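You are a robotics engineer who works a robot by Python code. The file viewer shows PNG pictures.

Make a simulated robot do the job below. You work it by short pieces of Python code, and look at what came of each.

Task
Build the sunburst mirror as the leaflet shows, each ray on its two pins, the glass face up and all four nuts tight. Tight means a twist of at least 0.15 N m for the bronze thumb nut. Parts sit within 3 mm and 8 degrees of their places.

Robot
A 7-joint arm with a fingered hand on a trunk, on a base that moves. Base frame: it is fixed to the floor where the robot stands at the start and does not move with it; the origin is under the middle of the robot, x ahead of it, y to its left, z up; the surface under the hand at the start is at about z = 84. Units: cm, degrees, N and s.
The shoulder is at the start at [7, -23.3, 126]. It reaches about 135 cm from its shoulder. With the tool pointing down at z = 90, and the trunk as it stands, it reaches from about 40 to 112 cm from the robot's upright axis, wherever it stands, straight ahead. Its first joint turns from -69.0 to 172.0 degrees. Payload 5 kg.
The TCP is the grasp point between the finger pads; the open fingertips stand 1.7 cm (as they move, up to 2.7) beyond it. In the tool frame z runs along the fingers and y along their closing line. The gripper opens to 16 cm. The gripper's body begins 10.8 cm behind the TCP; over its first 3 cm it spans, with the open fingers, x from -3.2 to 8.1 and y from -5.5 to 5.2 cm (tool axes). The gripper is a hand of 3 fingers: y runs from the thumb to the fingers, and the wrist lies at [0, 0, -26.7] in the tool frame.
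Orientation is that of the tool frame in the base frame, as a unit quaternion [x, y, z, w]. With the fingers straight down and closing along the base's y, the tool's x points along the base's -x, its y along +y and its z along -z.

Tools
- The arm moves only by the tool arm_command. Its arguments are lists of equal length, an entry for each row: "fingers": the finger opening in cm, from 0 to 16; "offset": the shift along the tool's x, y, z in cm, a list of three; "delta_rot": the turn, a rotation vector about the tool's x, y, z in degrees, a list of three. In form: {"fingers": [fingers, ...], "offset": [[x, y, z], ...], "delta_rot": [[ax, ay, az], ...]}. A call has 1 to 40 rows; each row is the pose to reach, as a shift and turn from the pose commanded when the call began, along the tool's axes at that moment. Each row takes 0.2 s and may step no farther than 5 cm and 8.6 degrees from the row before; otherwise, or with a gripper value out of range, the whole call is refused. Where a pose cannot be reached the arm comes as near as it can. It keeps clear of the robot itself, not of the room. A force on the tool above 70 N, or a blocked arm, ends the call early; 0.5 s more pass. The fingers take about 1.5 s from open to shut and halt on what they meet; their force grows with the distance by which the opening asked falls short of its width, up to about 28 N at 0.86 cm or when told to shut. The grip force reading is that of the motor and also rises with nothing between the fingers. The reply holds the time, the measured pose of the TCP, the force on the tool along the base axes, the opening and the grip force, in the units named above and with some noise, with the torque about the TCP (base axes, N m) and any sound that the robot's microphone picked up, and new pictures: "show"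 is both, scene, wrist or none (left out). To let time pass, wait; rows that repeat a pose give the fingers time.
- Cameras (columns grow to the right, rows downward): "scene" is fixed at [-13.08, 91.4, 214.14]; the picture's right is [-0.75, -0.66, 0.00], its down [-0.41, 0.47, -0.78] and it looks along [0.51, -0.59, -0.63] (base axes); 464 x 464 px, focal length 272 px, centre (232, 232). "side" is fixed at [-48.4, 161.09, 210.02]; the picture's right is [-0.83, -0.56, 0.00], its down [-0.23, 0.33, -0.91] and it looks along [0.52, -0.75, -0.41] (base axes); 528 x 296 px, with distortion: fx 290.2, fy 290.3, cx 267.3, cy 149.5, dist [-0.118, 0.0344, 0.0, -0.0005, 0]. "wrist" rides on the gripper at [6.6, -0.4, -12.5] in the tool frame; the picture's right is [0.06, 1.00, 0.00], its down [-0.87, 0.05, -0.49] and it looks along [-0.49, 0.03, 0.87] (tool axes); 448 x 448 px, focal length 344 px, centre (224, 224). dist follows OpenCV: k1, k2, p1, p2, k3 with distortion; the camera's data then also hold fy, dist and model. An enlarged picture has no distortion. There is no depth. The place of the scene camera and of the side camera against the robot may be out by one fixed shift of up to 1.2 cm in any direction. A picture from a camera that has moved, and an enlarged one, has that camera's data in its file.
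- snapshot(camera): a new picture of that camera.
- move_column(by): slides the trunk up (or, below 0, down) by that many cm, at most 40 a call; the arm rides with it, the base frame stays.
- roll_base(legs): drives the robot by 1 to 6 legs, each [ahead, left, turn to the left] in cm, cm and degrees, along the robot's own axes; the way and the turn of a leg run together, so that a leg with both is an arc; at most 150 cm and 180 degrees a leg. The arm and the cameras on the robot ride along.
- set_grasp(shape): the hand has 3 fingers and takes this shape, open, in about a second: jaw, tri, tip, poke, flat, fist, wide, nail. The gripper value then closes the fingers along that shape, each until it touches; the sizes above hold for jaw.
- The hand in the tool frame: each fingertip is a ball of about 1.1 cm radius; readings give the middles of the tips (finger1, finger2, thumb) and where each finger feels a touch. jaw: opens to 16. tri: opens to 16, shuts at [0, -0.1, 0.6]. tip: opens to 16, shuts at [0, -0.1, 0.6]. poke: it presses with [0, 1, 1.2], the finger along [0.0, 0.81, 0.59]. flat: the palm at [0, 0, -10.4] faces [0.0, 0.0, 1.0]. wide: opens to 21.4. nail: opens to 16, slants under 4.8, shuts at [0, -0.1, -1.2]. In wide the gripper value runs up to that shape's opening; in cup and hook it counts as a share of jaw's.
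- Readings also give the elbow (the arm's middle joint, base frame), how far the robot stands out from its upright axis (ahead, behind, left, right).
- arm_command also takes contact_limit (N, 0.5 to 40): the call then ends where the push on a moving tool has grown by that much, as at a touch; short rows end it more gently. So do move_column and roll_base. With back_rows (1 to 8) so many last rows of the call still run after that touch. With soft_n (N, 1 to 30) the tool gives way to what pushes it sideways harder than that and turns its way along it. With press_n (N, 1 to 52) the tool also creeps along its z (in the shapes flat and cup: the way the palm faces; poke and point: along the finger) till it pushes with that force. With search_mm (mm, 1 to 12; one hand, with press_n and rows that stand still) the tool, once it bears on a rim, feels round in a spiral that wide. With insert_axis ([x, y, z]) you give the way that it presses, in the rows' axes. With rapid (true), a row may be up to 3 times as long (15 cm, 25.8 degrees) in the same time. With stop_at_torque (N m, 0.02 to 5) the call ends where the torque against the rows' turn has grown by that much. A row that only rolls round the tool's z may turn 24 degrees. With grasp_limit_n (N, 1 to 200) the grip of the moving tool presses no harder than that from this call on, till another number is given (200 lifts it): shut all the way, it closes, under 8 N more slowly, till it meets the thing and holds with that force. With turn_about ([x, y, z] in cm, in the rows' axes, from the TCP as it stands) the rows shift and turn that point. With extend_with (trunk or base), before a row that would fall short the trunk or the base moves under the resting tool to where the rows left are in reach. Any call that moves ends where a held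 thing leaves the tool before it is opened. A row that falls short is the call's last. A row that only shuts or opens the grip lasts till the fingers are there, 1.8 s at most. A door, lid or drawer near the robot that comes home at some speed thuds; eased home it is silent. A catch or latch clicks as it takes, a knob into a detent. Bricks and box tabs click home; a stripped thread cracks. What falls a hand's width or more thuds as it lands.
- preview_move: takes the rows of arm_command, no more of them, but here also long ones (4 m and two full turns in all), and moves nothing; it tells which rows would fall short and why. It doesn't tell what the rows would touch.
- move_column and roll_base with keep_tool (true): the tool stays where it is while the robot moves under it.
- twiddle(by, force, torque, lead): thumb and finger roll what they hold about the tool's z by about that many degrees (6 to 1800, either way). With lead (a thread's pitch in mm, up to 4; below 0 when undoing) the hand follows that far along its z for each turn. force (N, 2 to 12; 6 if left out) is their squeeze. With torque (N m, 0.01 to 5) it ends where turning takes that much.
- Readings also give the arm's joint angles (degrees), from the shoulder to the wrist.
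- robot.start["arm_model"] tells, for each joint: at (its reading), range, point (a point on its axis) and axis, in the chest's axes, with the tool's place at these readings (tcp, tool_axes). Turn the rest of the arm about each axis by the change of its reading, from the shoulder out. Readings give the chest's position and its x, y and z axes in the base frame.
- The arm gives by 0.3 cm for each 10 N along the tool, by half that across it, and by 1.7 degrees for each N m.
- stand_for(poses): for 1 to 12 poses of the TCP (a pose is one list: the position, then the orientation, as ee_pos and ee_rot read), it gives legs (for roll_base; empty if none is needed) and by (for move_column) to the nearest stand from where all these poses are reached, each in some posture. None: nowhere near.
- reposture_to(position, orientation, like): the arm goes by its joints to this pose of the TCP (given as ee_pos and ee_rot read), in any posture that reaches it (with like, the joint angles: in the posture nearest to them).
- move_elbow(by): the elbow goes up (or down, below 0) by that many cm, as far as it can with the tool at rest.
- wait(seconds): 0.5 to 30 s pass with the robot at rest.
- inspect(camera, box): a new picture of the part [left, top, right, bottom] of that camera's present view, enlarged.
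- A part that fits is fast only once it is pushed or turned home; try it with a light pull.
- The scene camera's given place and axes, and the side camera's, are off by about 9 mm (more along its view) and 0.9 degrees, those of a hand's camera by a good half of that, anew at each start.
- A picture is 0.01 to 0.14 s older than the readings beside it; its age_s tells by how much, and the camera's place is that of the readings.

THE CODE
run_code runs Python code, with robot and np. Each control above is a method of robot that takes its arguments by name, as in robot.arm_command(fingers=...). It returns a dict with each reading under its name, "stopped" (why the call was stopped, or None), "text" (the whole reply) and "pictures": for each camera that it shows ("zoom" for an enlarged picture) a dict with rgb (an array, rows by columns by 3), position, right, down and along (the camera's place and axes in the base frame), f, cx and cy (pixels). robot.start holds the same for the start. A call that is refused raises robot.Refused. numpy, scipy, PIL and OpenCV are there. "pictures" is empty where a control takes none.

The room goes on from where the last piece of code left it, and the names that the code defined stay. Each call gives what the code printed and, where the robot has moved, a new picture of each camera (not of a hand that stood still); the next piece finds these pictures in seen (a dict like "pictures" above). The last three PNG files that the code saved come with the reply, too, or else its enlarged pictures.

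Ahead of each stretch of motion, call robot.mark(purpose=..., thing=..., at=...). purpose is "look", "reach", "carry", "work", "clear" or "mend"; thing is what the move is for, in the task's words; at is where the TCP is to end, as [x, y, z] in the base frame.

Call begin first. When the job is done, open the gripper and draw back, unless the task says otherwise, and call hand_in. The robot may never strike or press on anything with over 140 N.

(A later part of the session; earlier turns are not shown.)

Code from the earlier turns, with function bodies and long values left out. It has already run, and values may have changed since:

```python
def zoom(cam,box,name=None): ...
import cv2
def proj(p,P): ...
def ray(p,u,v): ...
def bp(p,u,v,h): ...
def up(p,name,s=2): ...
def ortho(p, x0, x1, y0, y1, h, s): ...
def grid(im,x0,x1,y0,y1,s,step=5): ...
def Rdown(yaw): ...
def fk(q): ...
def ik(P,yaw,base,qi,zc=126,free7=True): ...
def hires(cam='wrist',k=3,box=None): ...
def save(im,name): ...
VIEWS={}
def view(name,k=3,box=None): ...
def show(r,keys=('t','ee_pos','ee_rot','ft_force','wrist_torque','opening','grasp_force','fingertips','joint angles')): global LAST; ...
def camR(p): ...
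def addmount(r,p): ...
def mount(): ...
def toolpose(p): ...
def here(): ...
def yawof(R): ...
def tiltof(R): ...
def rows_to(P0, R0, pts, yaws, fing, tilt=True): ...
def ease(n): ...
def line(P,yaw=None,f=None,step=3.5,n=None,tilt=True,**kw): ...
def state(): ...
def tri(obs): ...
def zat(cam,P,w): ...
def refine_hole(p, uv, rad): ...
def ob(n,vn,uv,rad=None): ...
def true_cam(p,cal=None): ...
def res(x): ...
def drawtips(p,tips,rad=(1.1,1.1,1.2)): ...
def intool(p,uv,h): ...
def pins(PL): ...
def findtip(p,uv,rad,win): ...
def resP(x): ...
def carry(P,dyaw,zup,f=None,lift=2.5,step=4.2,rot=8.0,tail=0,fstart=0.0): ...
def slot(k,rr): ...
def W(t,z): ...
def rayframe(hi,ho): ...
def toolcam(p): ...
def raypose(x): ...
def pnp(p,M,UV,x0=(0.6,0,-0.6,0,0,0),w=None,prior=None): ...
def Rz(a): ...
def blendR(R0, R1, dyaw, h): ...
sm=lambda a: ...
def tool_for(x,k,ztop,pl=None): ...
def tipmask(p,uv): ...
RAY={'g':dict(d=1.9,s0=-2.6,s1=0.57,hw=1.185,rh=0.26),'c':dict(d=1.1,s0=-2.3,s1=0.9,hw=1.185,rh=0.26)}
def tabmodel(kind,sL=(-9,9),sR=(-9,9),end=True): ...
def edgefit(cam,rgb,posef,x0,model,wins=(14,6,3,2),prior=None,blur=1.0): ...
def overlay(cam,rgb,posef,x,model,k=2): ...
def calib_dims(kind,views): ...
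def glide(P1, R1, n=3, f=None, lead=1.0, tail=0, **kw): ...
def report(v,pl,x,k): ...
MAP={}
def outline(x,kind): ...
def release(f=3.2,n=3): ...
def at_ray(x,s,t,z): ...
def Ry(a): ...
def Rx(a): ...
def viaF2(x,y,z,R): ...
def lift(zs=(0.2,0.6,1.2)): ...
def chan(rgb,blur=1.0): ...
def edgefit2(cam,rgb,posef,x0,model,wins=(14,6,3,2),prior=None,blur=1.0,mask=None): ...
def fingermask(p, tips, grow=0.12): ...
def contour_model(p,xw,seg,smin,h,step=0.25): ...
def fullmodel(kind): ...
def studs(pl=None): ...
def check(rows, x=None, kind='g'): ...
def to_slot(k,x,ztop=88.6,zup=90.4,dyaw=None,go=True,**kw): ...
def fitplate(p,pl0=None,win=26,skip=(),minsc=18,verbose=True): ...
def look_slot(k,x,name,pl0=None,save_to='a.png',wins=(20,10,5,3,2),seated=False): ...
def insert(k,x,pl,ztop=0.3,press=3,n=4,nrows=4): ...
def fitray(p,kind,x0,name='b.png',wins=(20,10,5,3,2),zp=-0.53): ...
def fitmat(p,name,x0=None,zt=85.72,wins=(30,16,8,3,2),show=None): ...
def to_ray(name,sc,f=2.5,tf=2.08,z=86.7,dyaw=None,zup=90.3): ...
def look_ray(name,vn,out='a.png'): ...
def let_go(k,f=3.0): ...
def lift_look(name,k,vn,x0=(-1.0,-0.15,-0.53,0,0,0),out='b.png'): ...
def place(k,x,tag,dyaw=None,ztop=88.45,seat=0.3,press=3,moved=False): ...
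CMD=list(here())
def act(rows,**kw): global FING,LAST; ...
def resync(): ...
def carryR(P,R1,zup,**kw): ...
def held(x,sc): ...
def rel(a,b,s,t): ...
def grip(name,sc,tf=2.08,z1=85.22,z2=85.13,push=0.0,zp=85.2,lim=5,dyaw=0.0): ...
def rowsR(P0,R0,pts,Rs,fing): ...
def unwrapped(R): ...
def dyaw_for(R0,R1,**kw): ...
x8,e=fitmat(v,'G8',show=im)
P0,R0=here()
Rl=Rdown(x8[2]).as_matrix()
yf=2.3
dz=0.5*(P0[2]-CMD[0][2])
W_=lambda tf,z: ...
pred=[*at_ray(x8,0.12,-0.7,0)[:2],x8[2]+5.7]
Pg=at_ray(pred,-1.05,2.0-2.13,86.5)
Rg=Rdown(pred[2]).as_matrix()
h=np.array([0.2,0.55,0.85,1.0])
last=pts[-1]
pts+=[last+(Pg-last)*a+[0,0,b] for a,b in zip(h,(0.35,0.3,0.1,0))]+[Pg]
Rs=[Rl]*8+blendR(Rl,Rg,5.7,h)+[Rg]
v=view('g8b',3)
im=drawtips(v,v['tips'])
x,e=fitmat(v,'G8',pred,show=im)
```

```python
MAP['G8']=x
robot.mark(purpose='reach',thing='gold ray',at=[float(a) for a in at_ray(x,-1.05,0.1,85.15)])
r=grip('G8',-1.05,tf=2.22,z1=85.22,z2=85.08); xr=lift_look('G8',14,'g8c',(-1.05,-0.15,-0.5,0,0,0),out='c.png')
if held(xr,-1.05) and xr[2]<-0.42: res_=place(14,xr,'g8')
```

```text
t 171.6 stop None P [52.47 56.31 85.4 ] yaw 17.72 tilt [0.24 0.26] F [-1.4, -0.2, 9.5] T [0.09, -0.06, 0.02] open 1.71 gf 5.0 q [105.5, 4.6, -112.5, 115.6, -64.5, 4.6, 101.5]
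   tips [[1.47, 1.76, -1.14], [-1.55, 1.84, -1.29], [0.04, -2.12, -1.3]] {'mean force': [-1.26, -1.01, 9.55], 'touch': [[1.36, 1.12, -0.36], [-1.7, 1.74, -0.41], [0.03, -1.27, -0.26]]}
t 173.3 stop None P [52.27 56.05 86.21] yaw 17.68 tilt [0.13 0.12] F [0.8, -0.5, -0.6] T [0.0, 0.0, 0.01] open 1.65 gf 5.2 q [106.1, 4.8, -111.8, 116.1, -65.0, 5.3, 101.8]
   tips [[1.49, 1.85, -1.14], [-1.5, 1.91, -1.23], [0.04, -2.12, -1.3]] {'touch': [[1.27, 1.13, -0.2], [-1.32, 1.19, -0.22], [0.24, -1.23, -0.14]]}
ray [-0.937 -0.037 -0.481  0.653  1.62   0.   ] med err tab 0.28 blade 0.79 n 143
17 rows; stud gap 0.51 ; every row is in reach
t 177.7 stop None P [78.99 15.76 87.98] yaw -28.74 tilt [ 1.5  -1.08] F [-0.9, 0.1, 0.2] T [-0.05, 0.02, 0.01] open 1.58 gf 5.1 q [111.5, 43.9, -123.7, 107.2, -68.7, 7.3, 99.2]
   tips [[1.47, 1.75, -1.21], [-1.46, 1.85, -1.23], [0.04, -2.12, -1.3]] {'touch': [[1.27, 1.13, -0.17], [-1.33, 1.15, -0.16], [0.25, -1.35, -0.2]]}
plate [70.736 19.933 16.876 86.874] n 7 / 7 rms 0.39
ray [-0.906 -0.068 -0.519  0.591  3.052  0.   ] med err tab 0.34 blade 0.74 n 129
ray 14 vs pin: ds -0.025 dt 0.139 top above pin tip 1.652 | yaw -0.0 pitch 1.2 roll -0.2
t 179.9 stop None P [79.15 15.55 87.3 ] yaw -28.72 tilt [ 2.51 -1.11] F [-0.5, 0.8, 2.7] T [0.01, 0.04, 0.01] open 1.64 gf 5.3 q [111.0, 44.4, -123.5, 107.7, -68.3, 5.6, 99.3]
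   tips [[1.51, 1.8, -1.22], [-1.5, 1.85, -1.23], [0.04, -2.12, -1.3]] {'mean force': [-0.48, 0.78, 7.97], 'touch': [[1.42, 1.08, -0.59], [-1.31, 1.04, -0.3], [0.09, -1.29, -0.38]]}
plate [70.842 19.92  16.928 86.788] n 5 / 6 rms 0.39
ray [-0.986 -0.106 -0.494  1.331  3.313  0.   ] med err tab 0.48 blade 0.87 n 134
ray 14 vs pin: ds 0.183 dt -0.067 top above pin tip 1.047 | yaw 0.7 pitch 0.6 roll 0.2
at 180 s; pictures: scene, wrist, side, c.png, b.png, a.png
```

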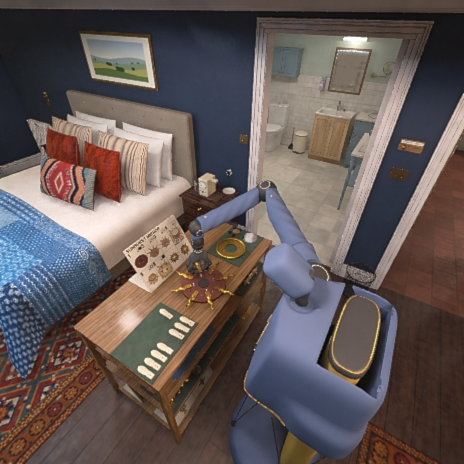

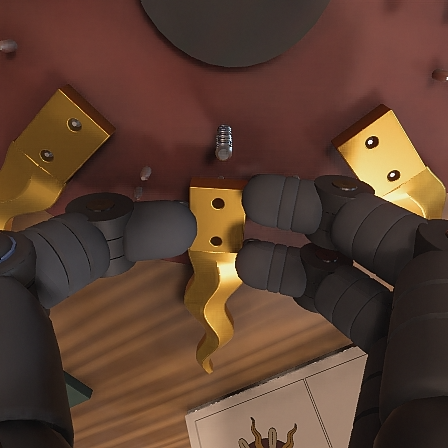

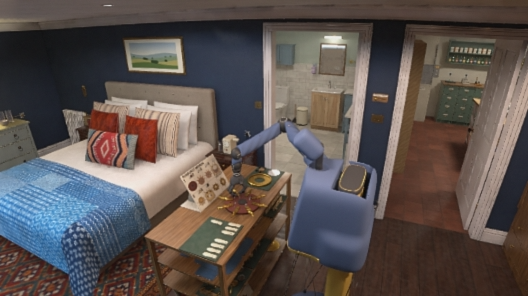

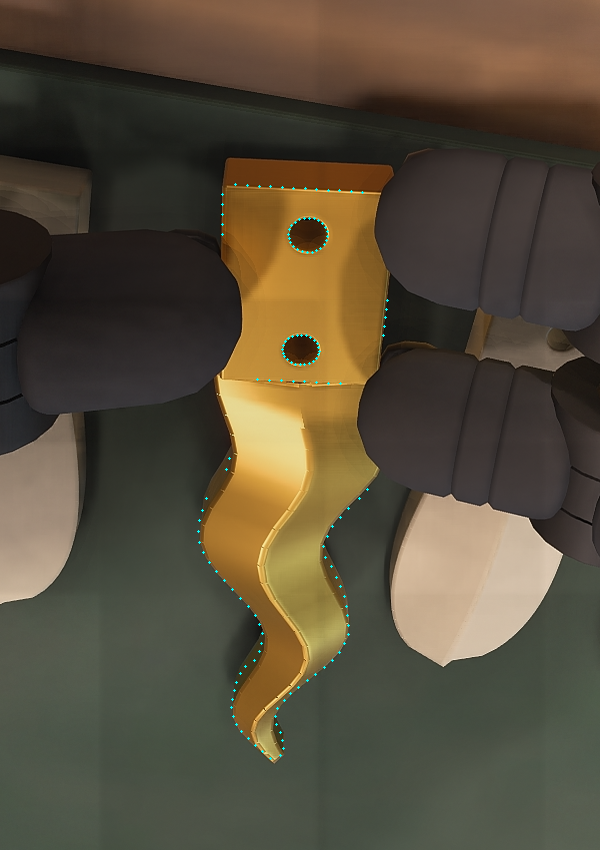

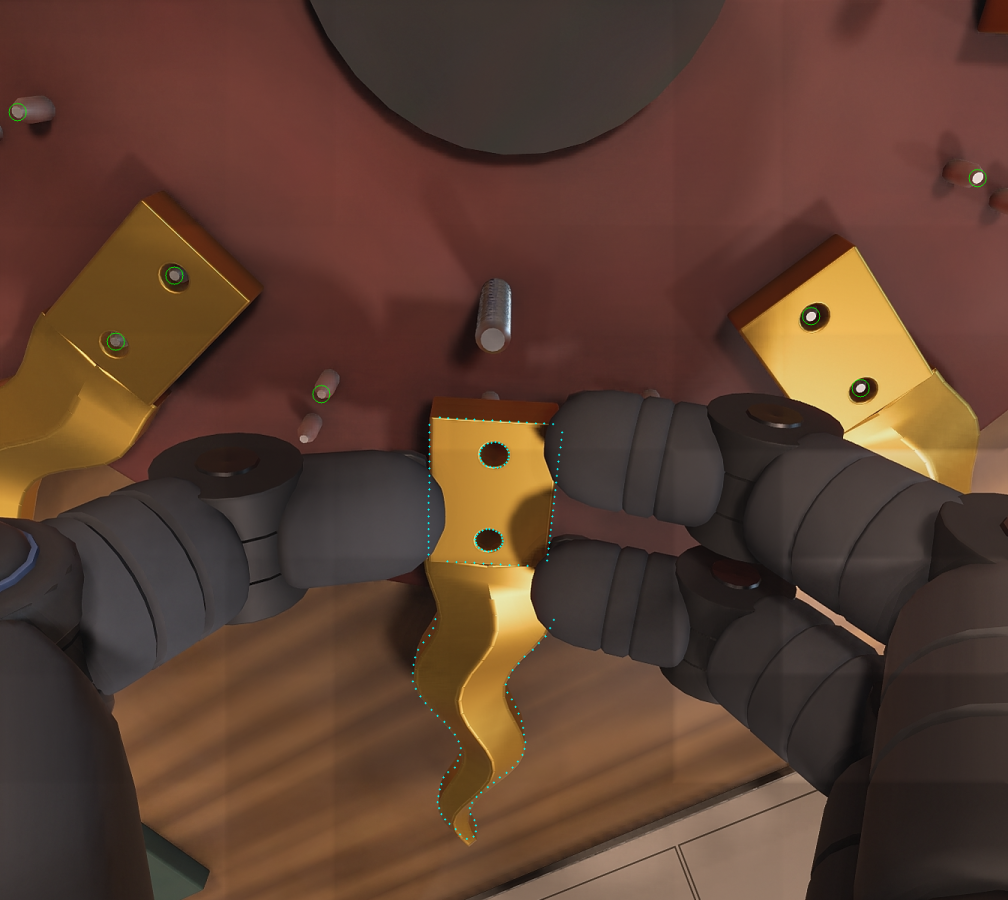

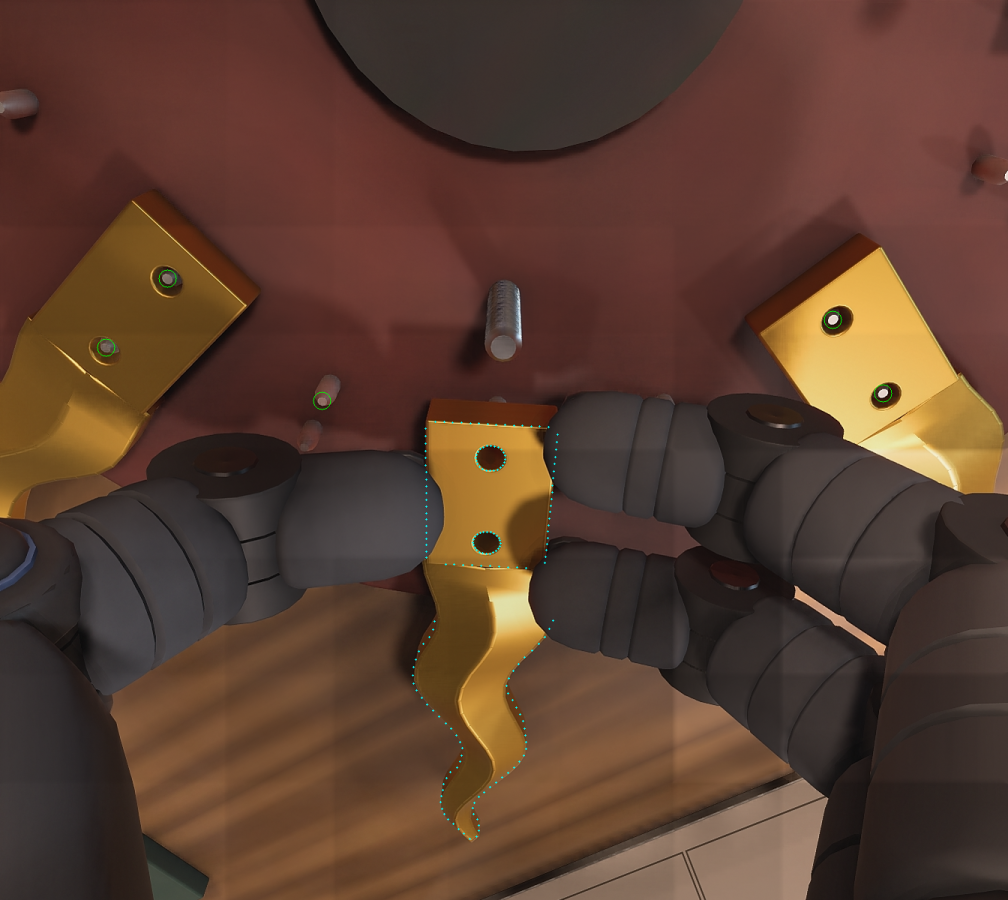

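```python
pl,x2,ok=res_
robot.mark(purpose='mend',thing='gold ray',at=[78.95,15.7,86.5])
x2=x2.copy(); x2[2]=-0.45; x2[0]-=0.025
P1,R1=tool_for(x2,14,pl['z']+1.15,pl); P0,R0=here(); print(P1-P0)
r=act(rowsR(P0,R0,[P0+[0,0,0.2],P1+[0,0,0.1],P1+[0,0,0.1]],[R0,R1,R1],[0]*3)); state()
pl,x3,d,e=look_slot(14,x2,'g8m',pl,'b.png',wins=(8,4,2))
z=zoom('wrist',[170,160,270,260]); up(z,'a.png')
P,R=here(); up(zat('side',P+[0,0,-1],24),'c.png')
```

```text
[-0.143  0.165  0.136]
t 180.9 stop None P [78.98 15.79 87.54] yaw -29.34 tilt [ 3.08 -1.77] F [-0.3, 0.6, -0.1] T [0.0, 0.02, -0.03] open 1.55 gf 5.3 q [111.1, 44.0, -123.4, 108.3, -68.8, 4.8, 100.7]
   tips [[1.51, 1.8, -1.22], [-1.5, 1.85, -1.23], [0.04, -2.11, -1.19]] {'touch': [[1.42, 1.02, -0.41], [-1.36, 1.1, -0.31], [-0.08, -1.27, -0.15]]}
plate [70.844 20.001 16.782 86.888] n 5 / 5 rms 0.41
ray [-0.971 -0.125 -0.484  1.117  1.205  0.   ] med err tab 0.56 blade 0.77 n 133
ray 14 vs pin: ds -0.071 dt -0.007 top above pin tip 1.192 | yaw -0.0 pitch -2.3 roll -0.1
at 181 s; pictures: scene, wrist, side, b.png, a.png, c.png
```

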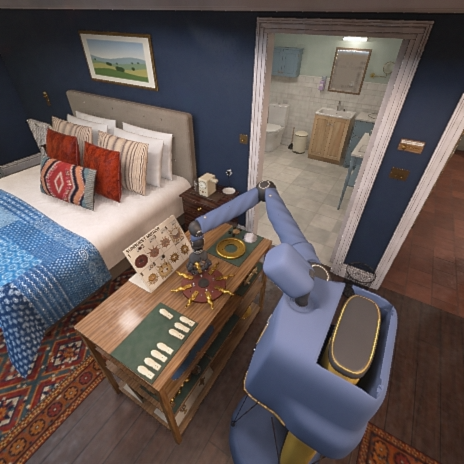

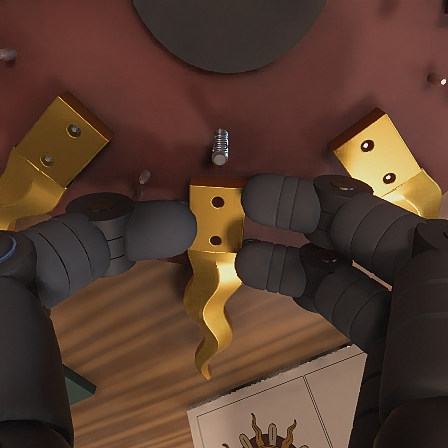

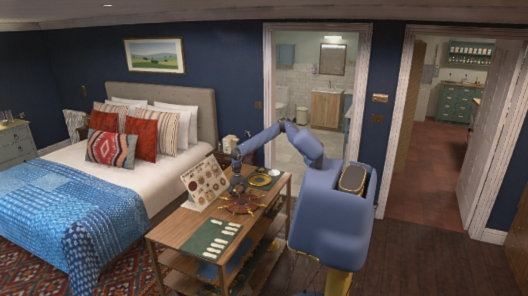

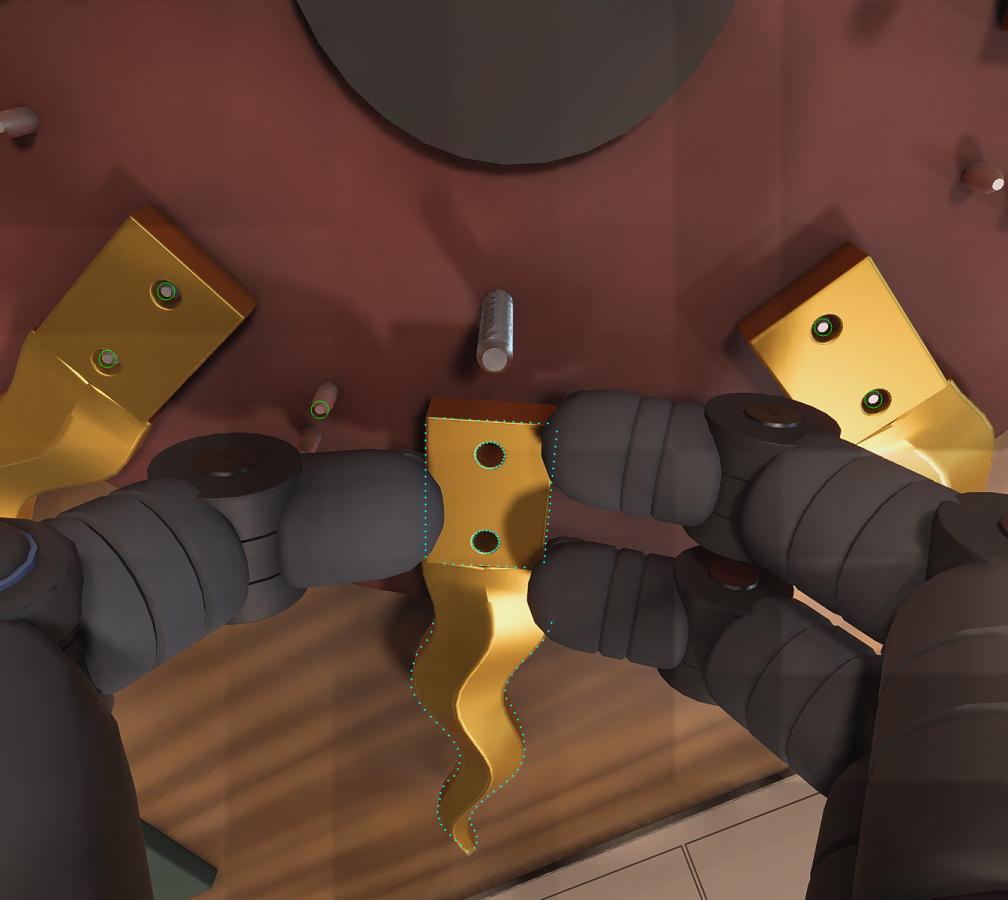

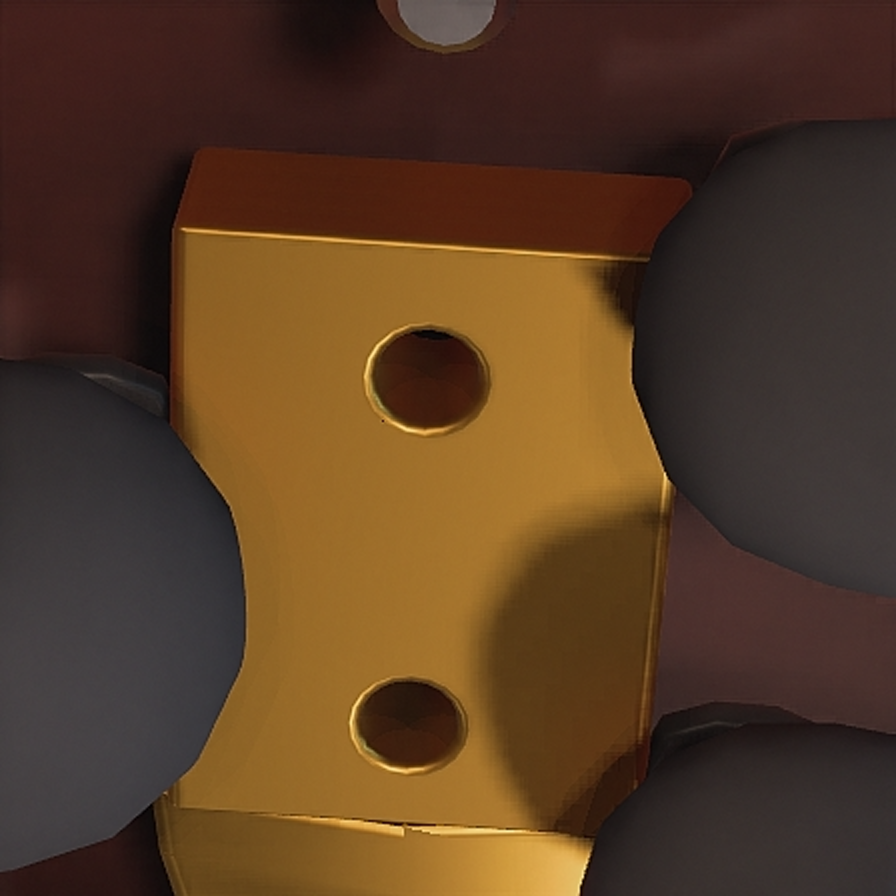

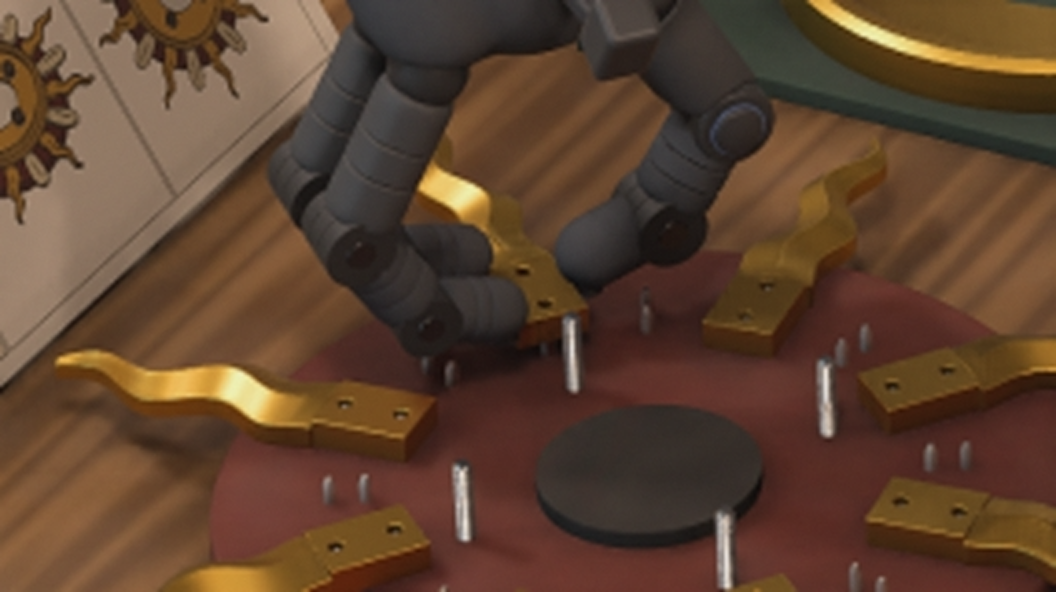

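```python
def insert(k,x,pl,ztop=0.3,press=3,n=4,nrows=4,ds=-0.02):
    P1,R1=tool_for(x,k,pl['z']+ztop,pl); P1=P1+Rz(pl['ph']+22.5*k)@[ds,0,0]; r=glide(P1,R1,n,lead=0.25,contact_limit=6)
    if r['stopped']: state(); return r
    if press:
        P0,R0=here(); z=[[0,0,0]]*nrows
        r=act(dict(fingers=[0]*nrows,offset=z,delta_rot=z),press_n=press,insert_axis=[float(a) for a in R0.T@np.array([0,0,-1.])])
    state(); return r
robot.mark(purpose='carry',thing='gold ray',at=[78.98,15.8,86.5])
r=insert(14,x3,pl,ds=-0.05)
pl,x4,d,e=look_slot(14,x3,'g8n',pl,'a.png',seated=True,wins=(10,5,3,2))
```

```text
t 183.2 stop None P [78.88 15.77 86.64] yaw -29.18 tilt [ 1.07 -0.27] F [-1.9, 0.2, 3.5] T [-0.02, 0.02, 0.01] open 1.52 gf 4.8 q [109.9, 44.4, -123.1, 106.7, -68.1, 6.8, 99.0]
   tips [[1.51, 1.8, -1.22], [-1.52, 1.84, -1.2], [0.04, -2.11, -1.19]] {'mean force': [-1.29, -1.35, 2.6], 'touch': [[1.32, 1.08, -0.31], [-1.23, 1.1, -0.21], [0.25, -1.36, -0.06]]}
plate [70.72  19.935 16.857 86.884] n 7 / 7 rms 0.56
ray [-0.981 -0.107 -0.428  1.196  1.859  0.   ] med err tab 0.49 blade 0.62 n 138
ray 14 vs pin: ds -0.034 dt 0.048 top above pin tip 0.200 | yaw 0.2 pitch 0.8 roll 0.3
at 183 s; pictures: scene, wrist, side, a.png
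```

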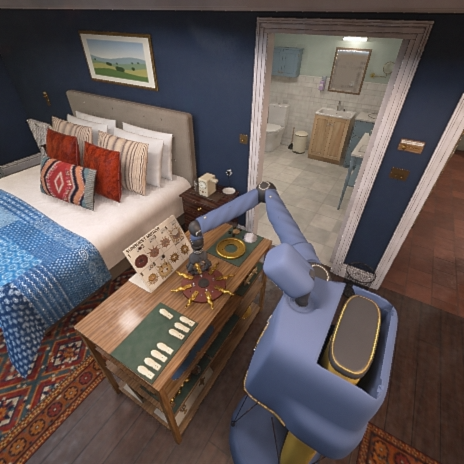

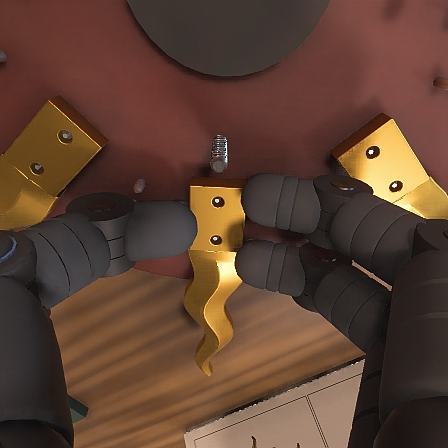

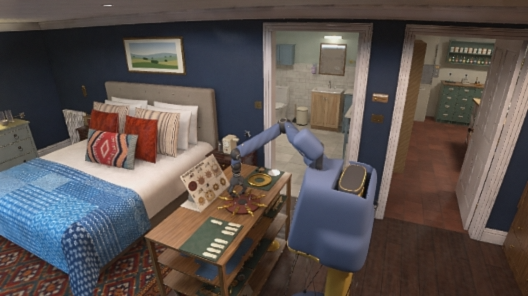

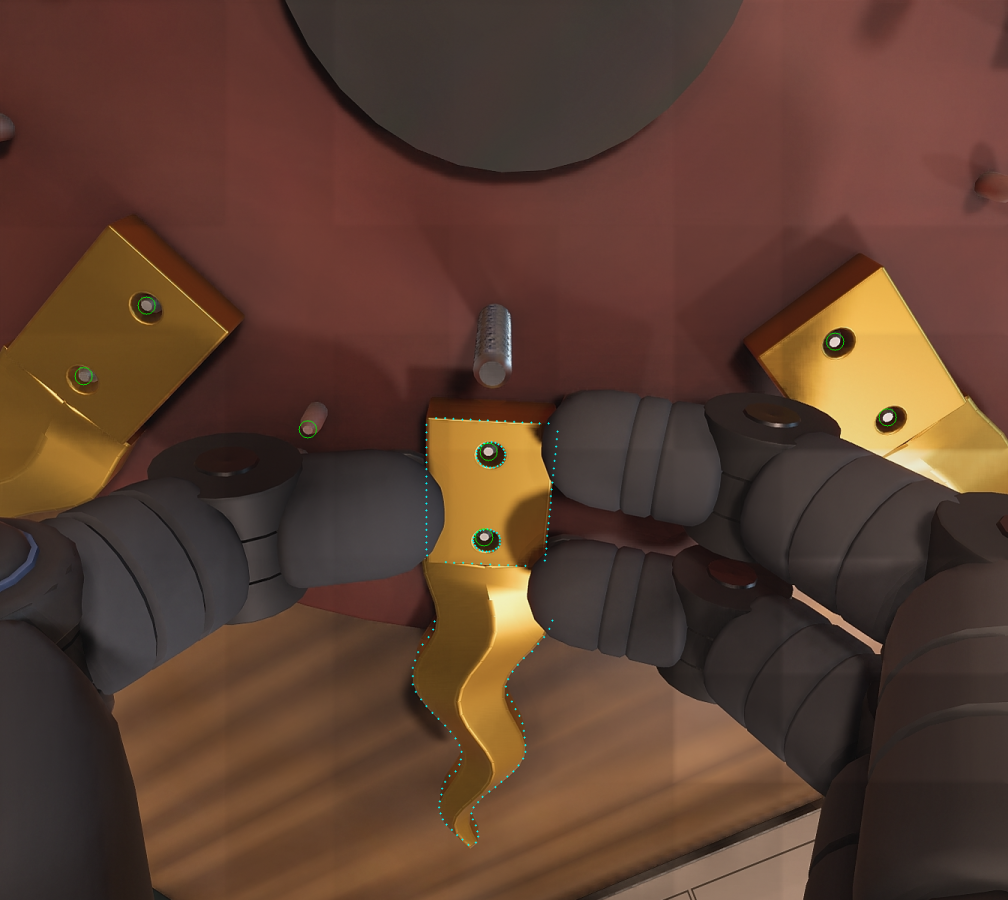

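```python
RAY['c'].update(d=1.1,s0=-2.2,s1=0.98,hw=1.175,rh=0.265)
MAP['C1']=[67.58,53.92,17.8]
r=let_go(14); r=to_ray('C1',-0.55,tf=2.2)
v=view('c1a',3); im=drawtips(v,v['tips']); x,e=fitmat(v,'C1',show=im); save(im,'a.png')
up(zat('scene',[71,20,86],77),'c.png',2)
```

```text
15 rows; stud gap 1.48 ; every row is in reach
t 189.2 stop None P [67.15 53.78 86.55] yaw 17.54 tilt [-0.18 -0.02] F [-0.1, -1.1, 0.6] T [0.04, -0.01, 0.01] open 2.59 gf 0.1 q [106.1, 10.0, -115.1, 102.5, -65.1, 10.7, 83.9]
   tips [[1.55, 2.26, -1.18], [-1.48, 2.31, -1.22], [0.07, -2.48, -1.35]] {}
C1 [59.93 51.5  25.22] moved [-7.65 -2.42  7.42] med err 0.42 n 7
at 189 s; pictures: scene, wrist, side, a.png, c.png
```

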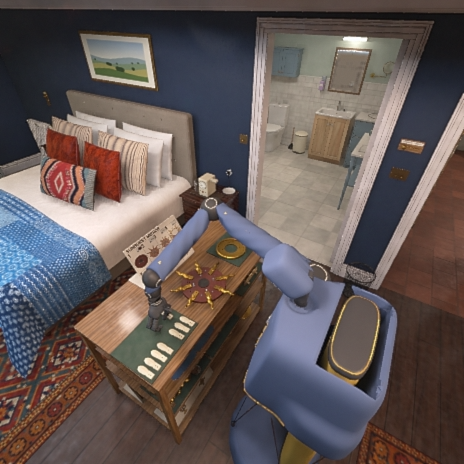

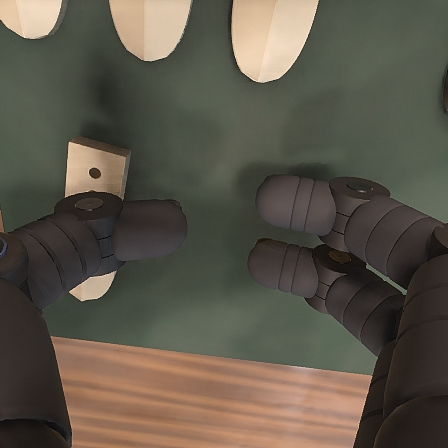

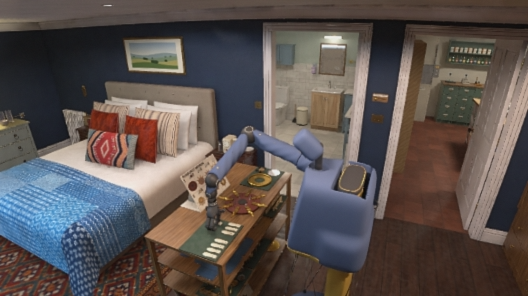

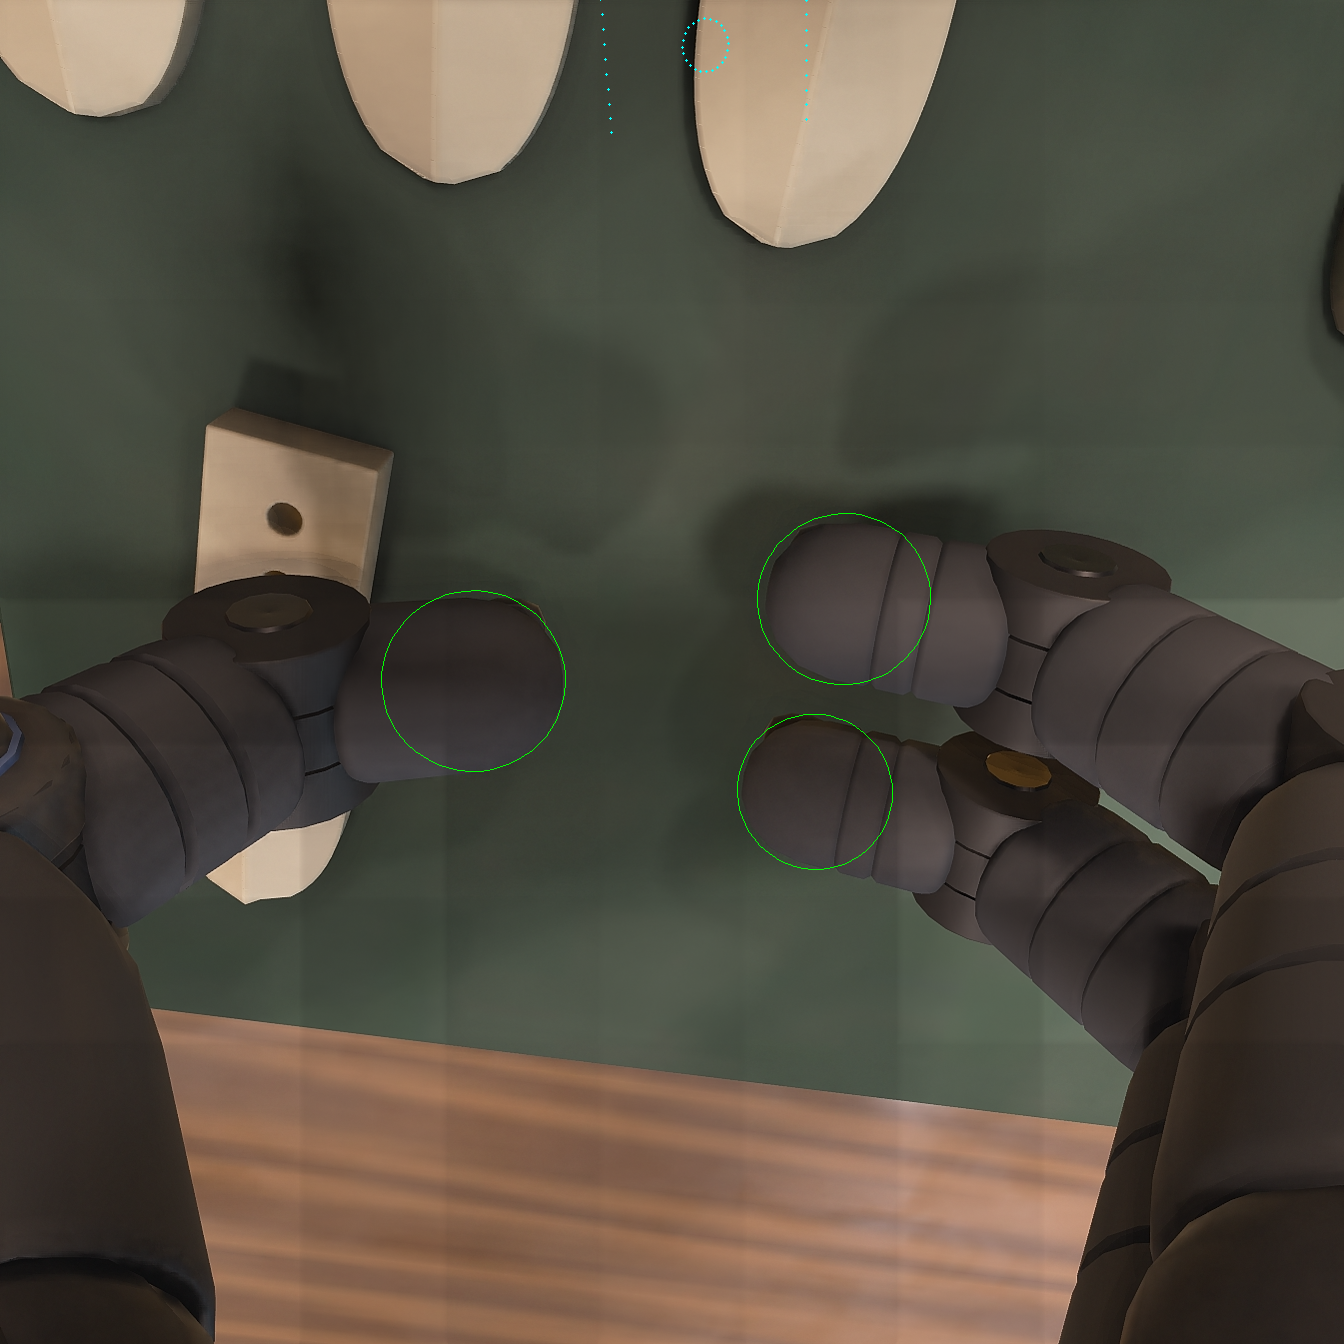

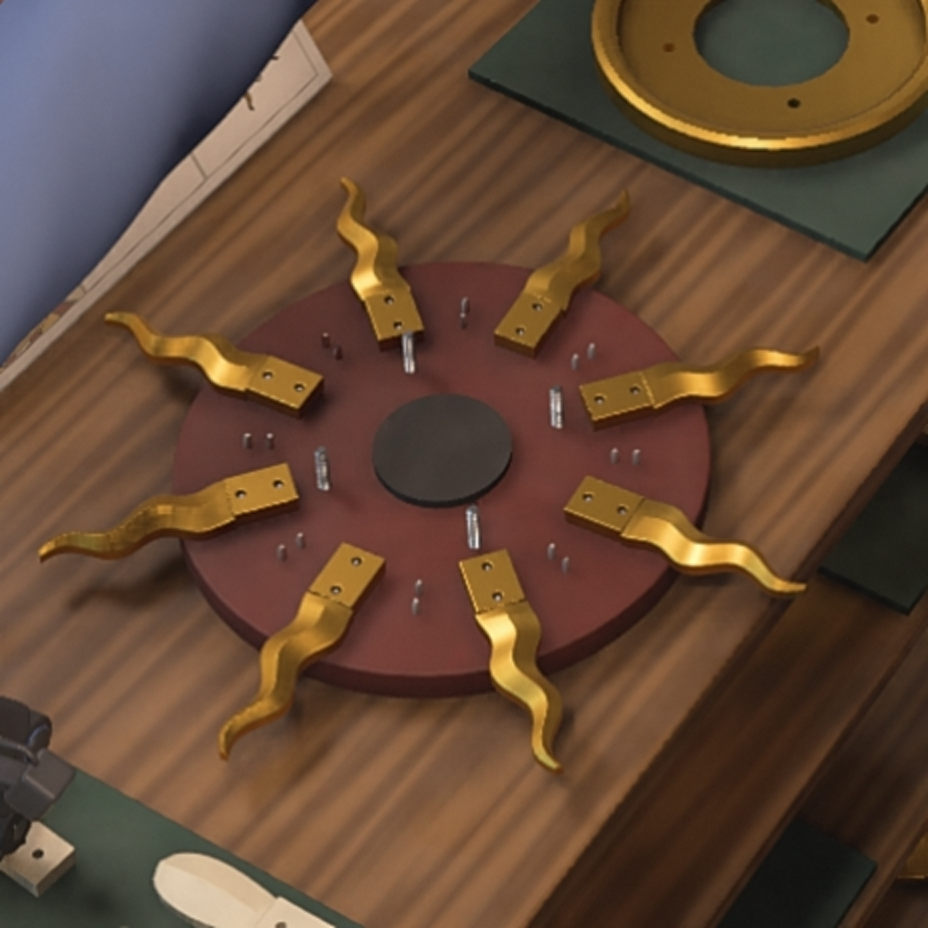

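```python
ims=[ortho(true_cam(VIEWS[k]),58,82,40,62,85.5,18) for k in ['g2b','g2d','g2e','g2g','g3a','g3s']]
ims=[cv2.putText(grid(i,58,82,40,62,18,4),k,(150,420),0,0.8,(255,255,255),2) for i,k in zip(ims,['g2b','g2d','g2e','g2g','g3a','g3s'])]
save(np.vstack([np.hstack(ims[:3]),np.hstack(ims[3:])]),'a.png')
v=VIEWS['c1a']; a=intool(v,refine_hole(v,(284,519),16)[0],85.72)[0]; c1=intool(v,(207,428),85.72)[0]; c2=intool(v,(379,470),85.72)[0]; tp=intool(v,(246,903),85.6)[0]
print(a,c1,c2,tp,np.degrees(np.arctan2(*(tp-a)[1::-1])))
```

```text
[67.612 48.088 85.72 ] [66.669 46.821 85.72 ] [66.376 49.182 85.72 ] [75.338 48.858 85.6  ] 5.694213401471497
at 189 s; pictures: a.png
```

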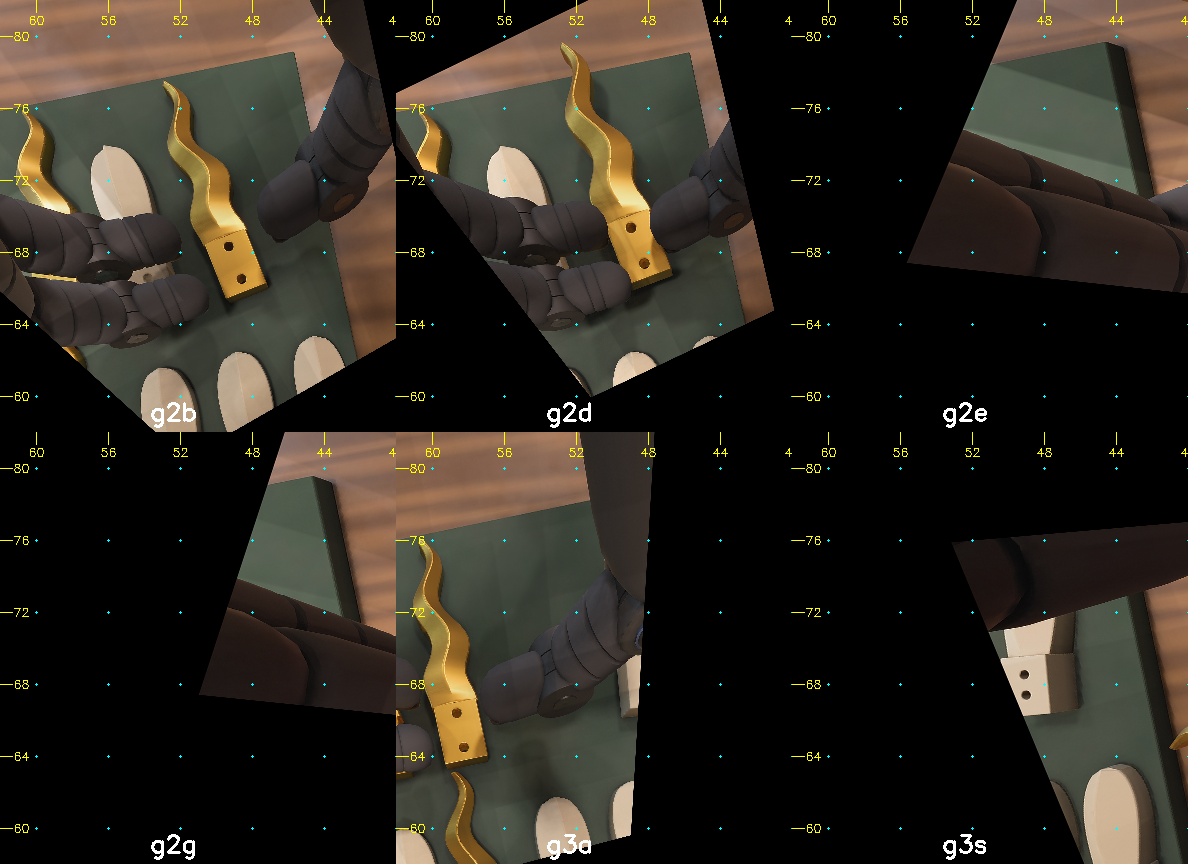

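```python
MAP['C1']=[68.70,48.21,6.5]
r=to_ray('C1',-0.55,tf=2.2,zup=87.5)
v=view('c1b',3); im=drawtips(v,v['tips']); x,e=fitmat(v,'C1',show=im); save(im,'a.png')
```

```text
5 rows; stud gap 9.0 ; every row is in reach
t 190.3 stop None P [68.17 48.16 86.62] yaw 6.76 tilt [0.08 0.23] F [0.5, -0.6, -0.4] T [0.01, -0.03, -0.01] open 2.59 gf 0.0 q [106.3, 15.7, -115.5, 106.2, -65.6, 9.0, 92.2]
   tips [[1.55, 2.26, -1.18], [-1.48, 2.31, -1.22], [0.07, -2.48, -1.35]] {}
C1 [68.54 48.18  5.4 ] moved [-0.16 -0.03 -1.1 ] med err 0.66 n 102
at 190 s; pictures: scene, wrist, side, a.png
```

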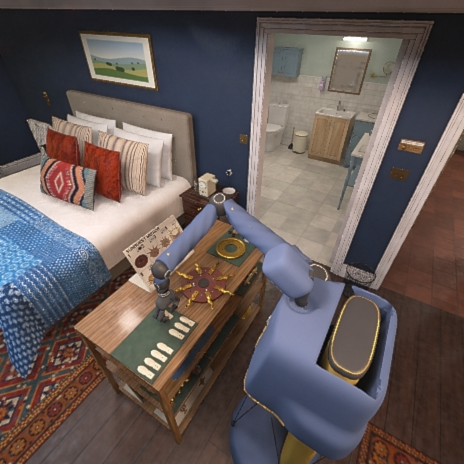

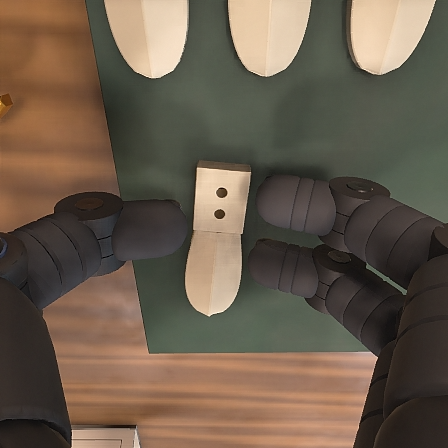

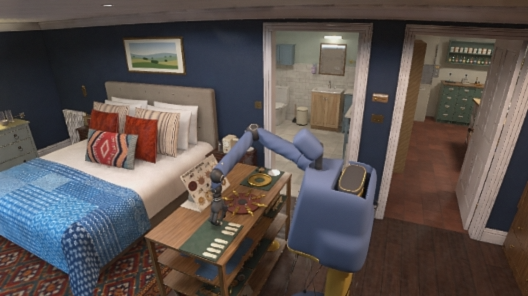

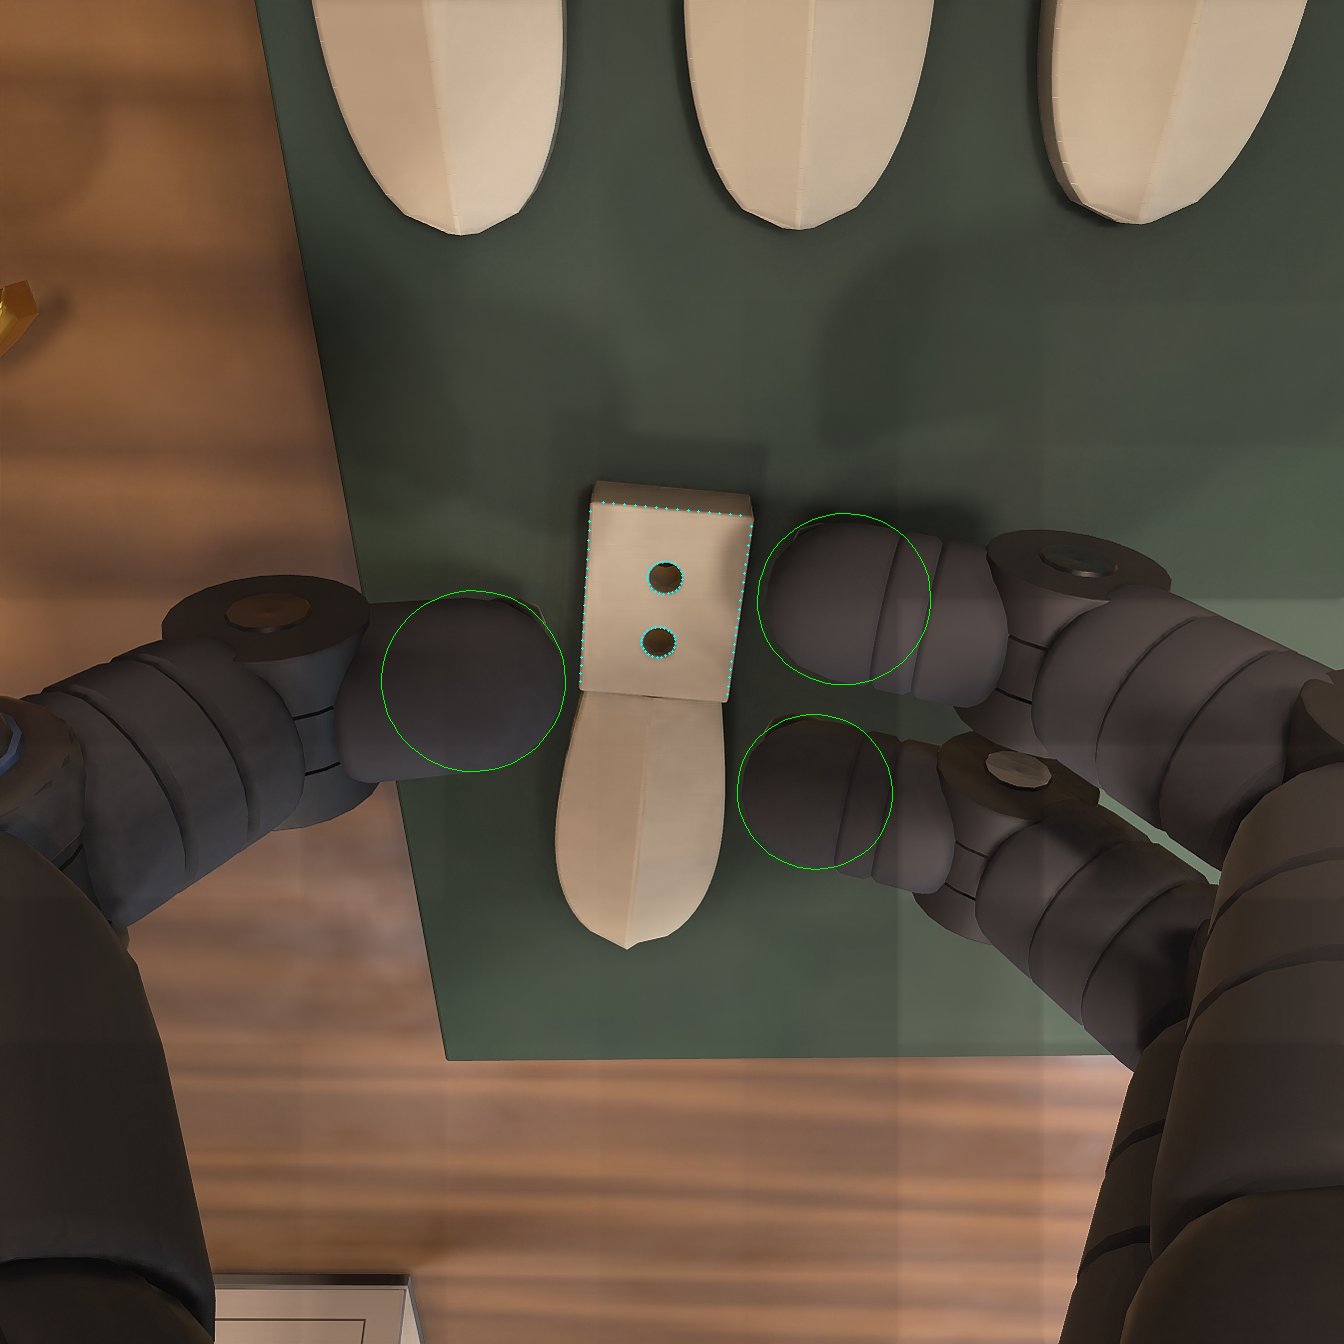

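```python
v=VIEWS['c1b']; c=true_cam(v); mod=tabmodel('c',end=True)
posef=lambda x:(np.array([x[0],x[1],85.72]),Rz(x[2]))
xw,e,q=edgefit2(c,v['rgb'],posef,x,mod,wins=(6,4,3),mask=fingermask(v,v['tips']))
S=np.array([(bp(c,*a,85.72)-posef(xw)[0])@Rz(xw[2]) for a in q]); T=mod[2]; h0_=S[:24,:2];h1_=S[24:48,:2]; o=h0_.mean(0)
print('d %.3f rh %.3f %.3f s0 %.3f hw %.3f s1 %.3f'%(o[0]-h1_.mean(0)[0],np.median(np.linalg.norm(h1_-h1_.mean(0),axis=1)),np.median(np.linalg.norm(h0_-o,axis=1)),np.median(S[T==1,0])-o[0],(np.median(S[T==2,1])-np.median(S[T==3,1]))/2,np.median(S[T==4,0])-o[0]),o,h1_.mean(0))
for uv in [(581,689),(728,701)]: print((bp(c,*uv,85.72)-posef(xw)[0])@Rz(xw[2]))
z=zoom('wrist',[165,150,275,260]); up(z,'a.png')
```

```text
d 1.102 rh 0.251 0.252 s0 -2.200 hw 1.191 s1 0.977 [0.    0.004] [-1.101  0.004]
[ 0.961 -1.151  0.   ]
[0.955 1.208 0.   ]
at 190 s; pictures: a.png
```

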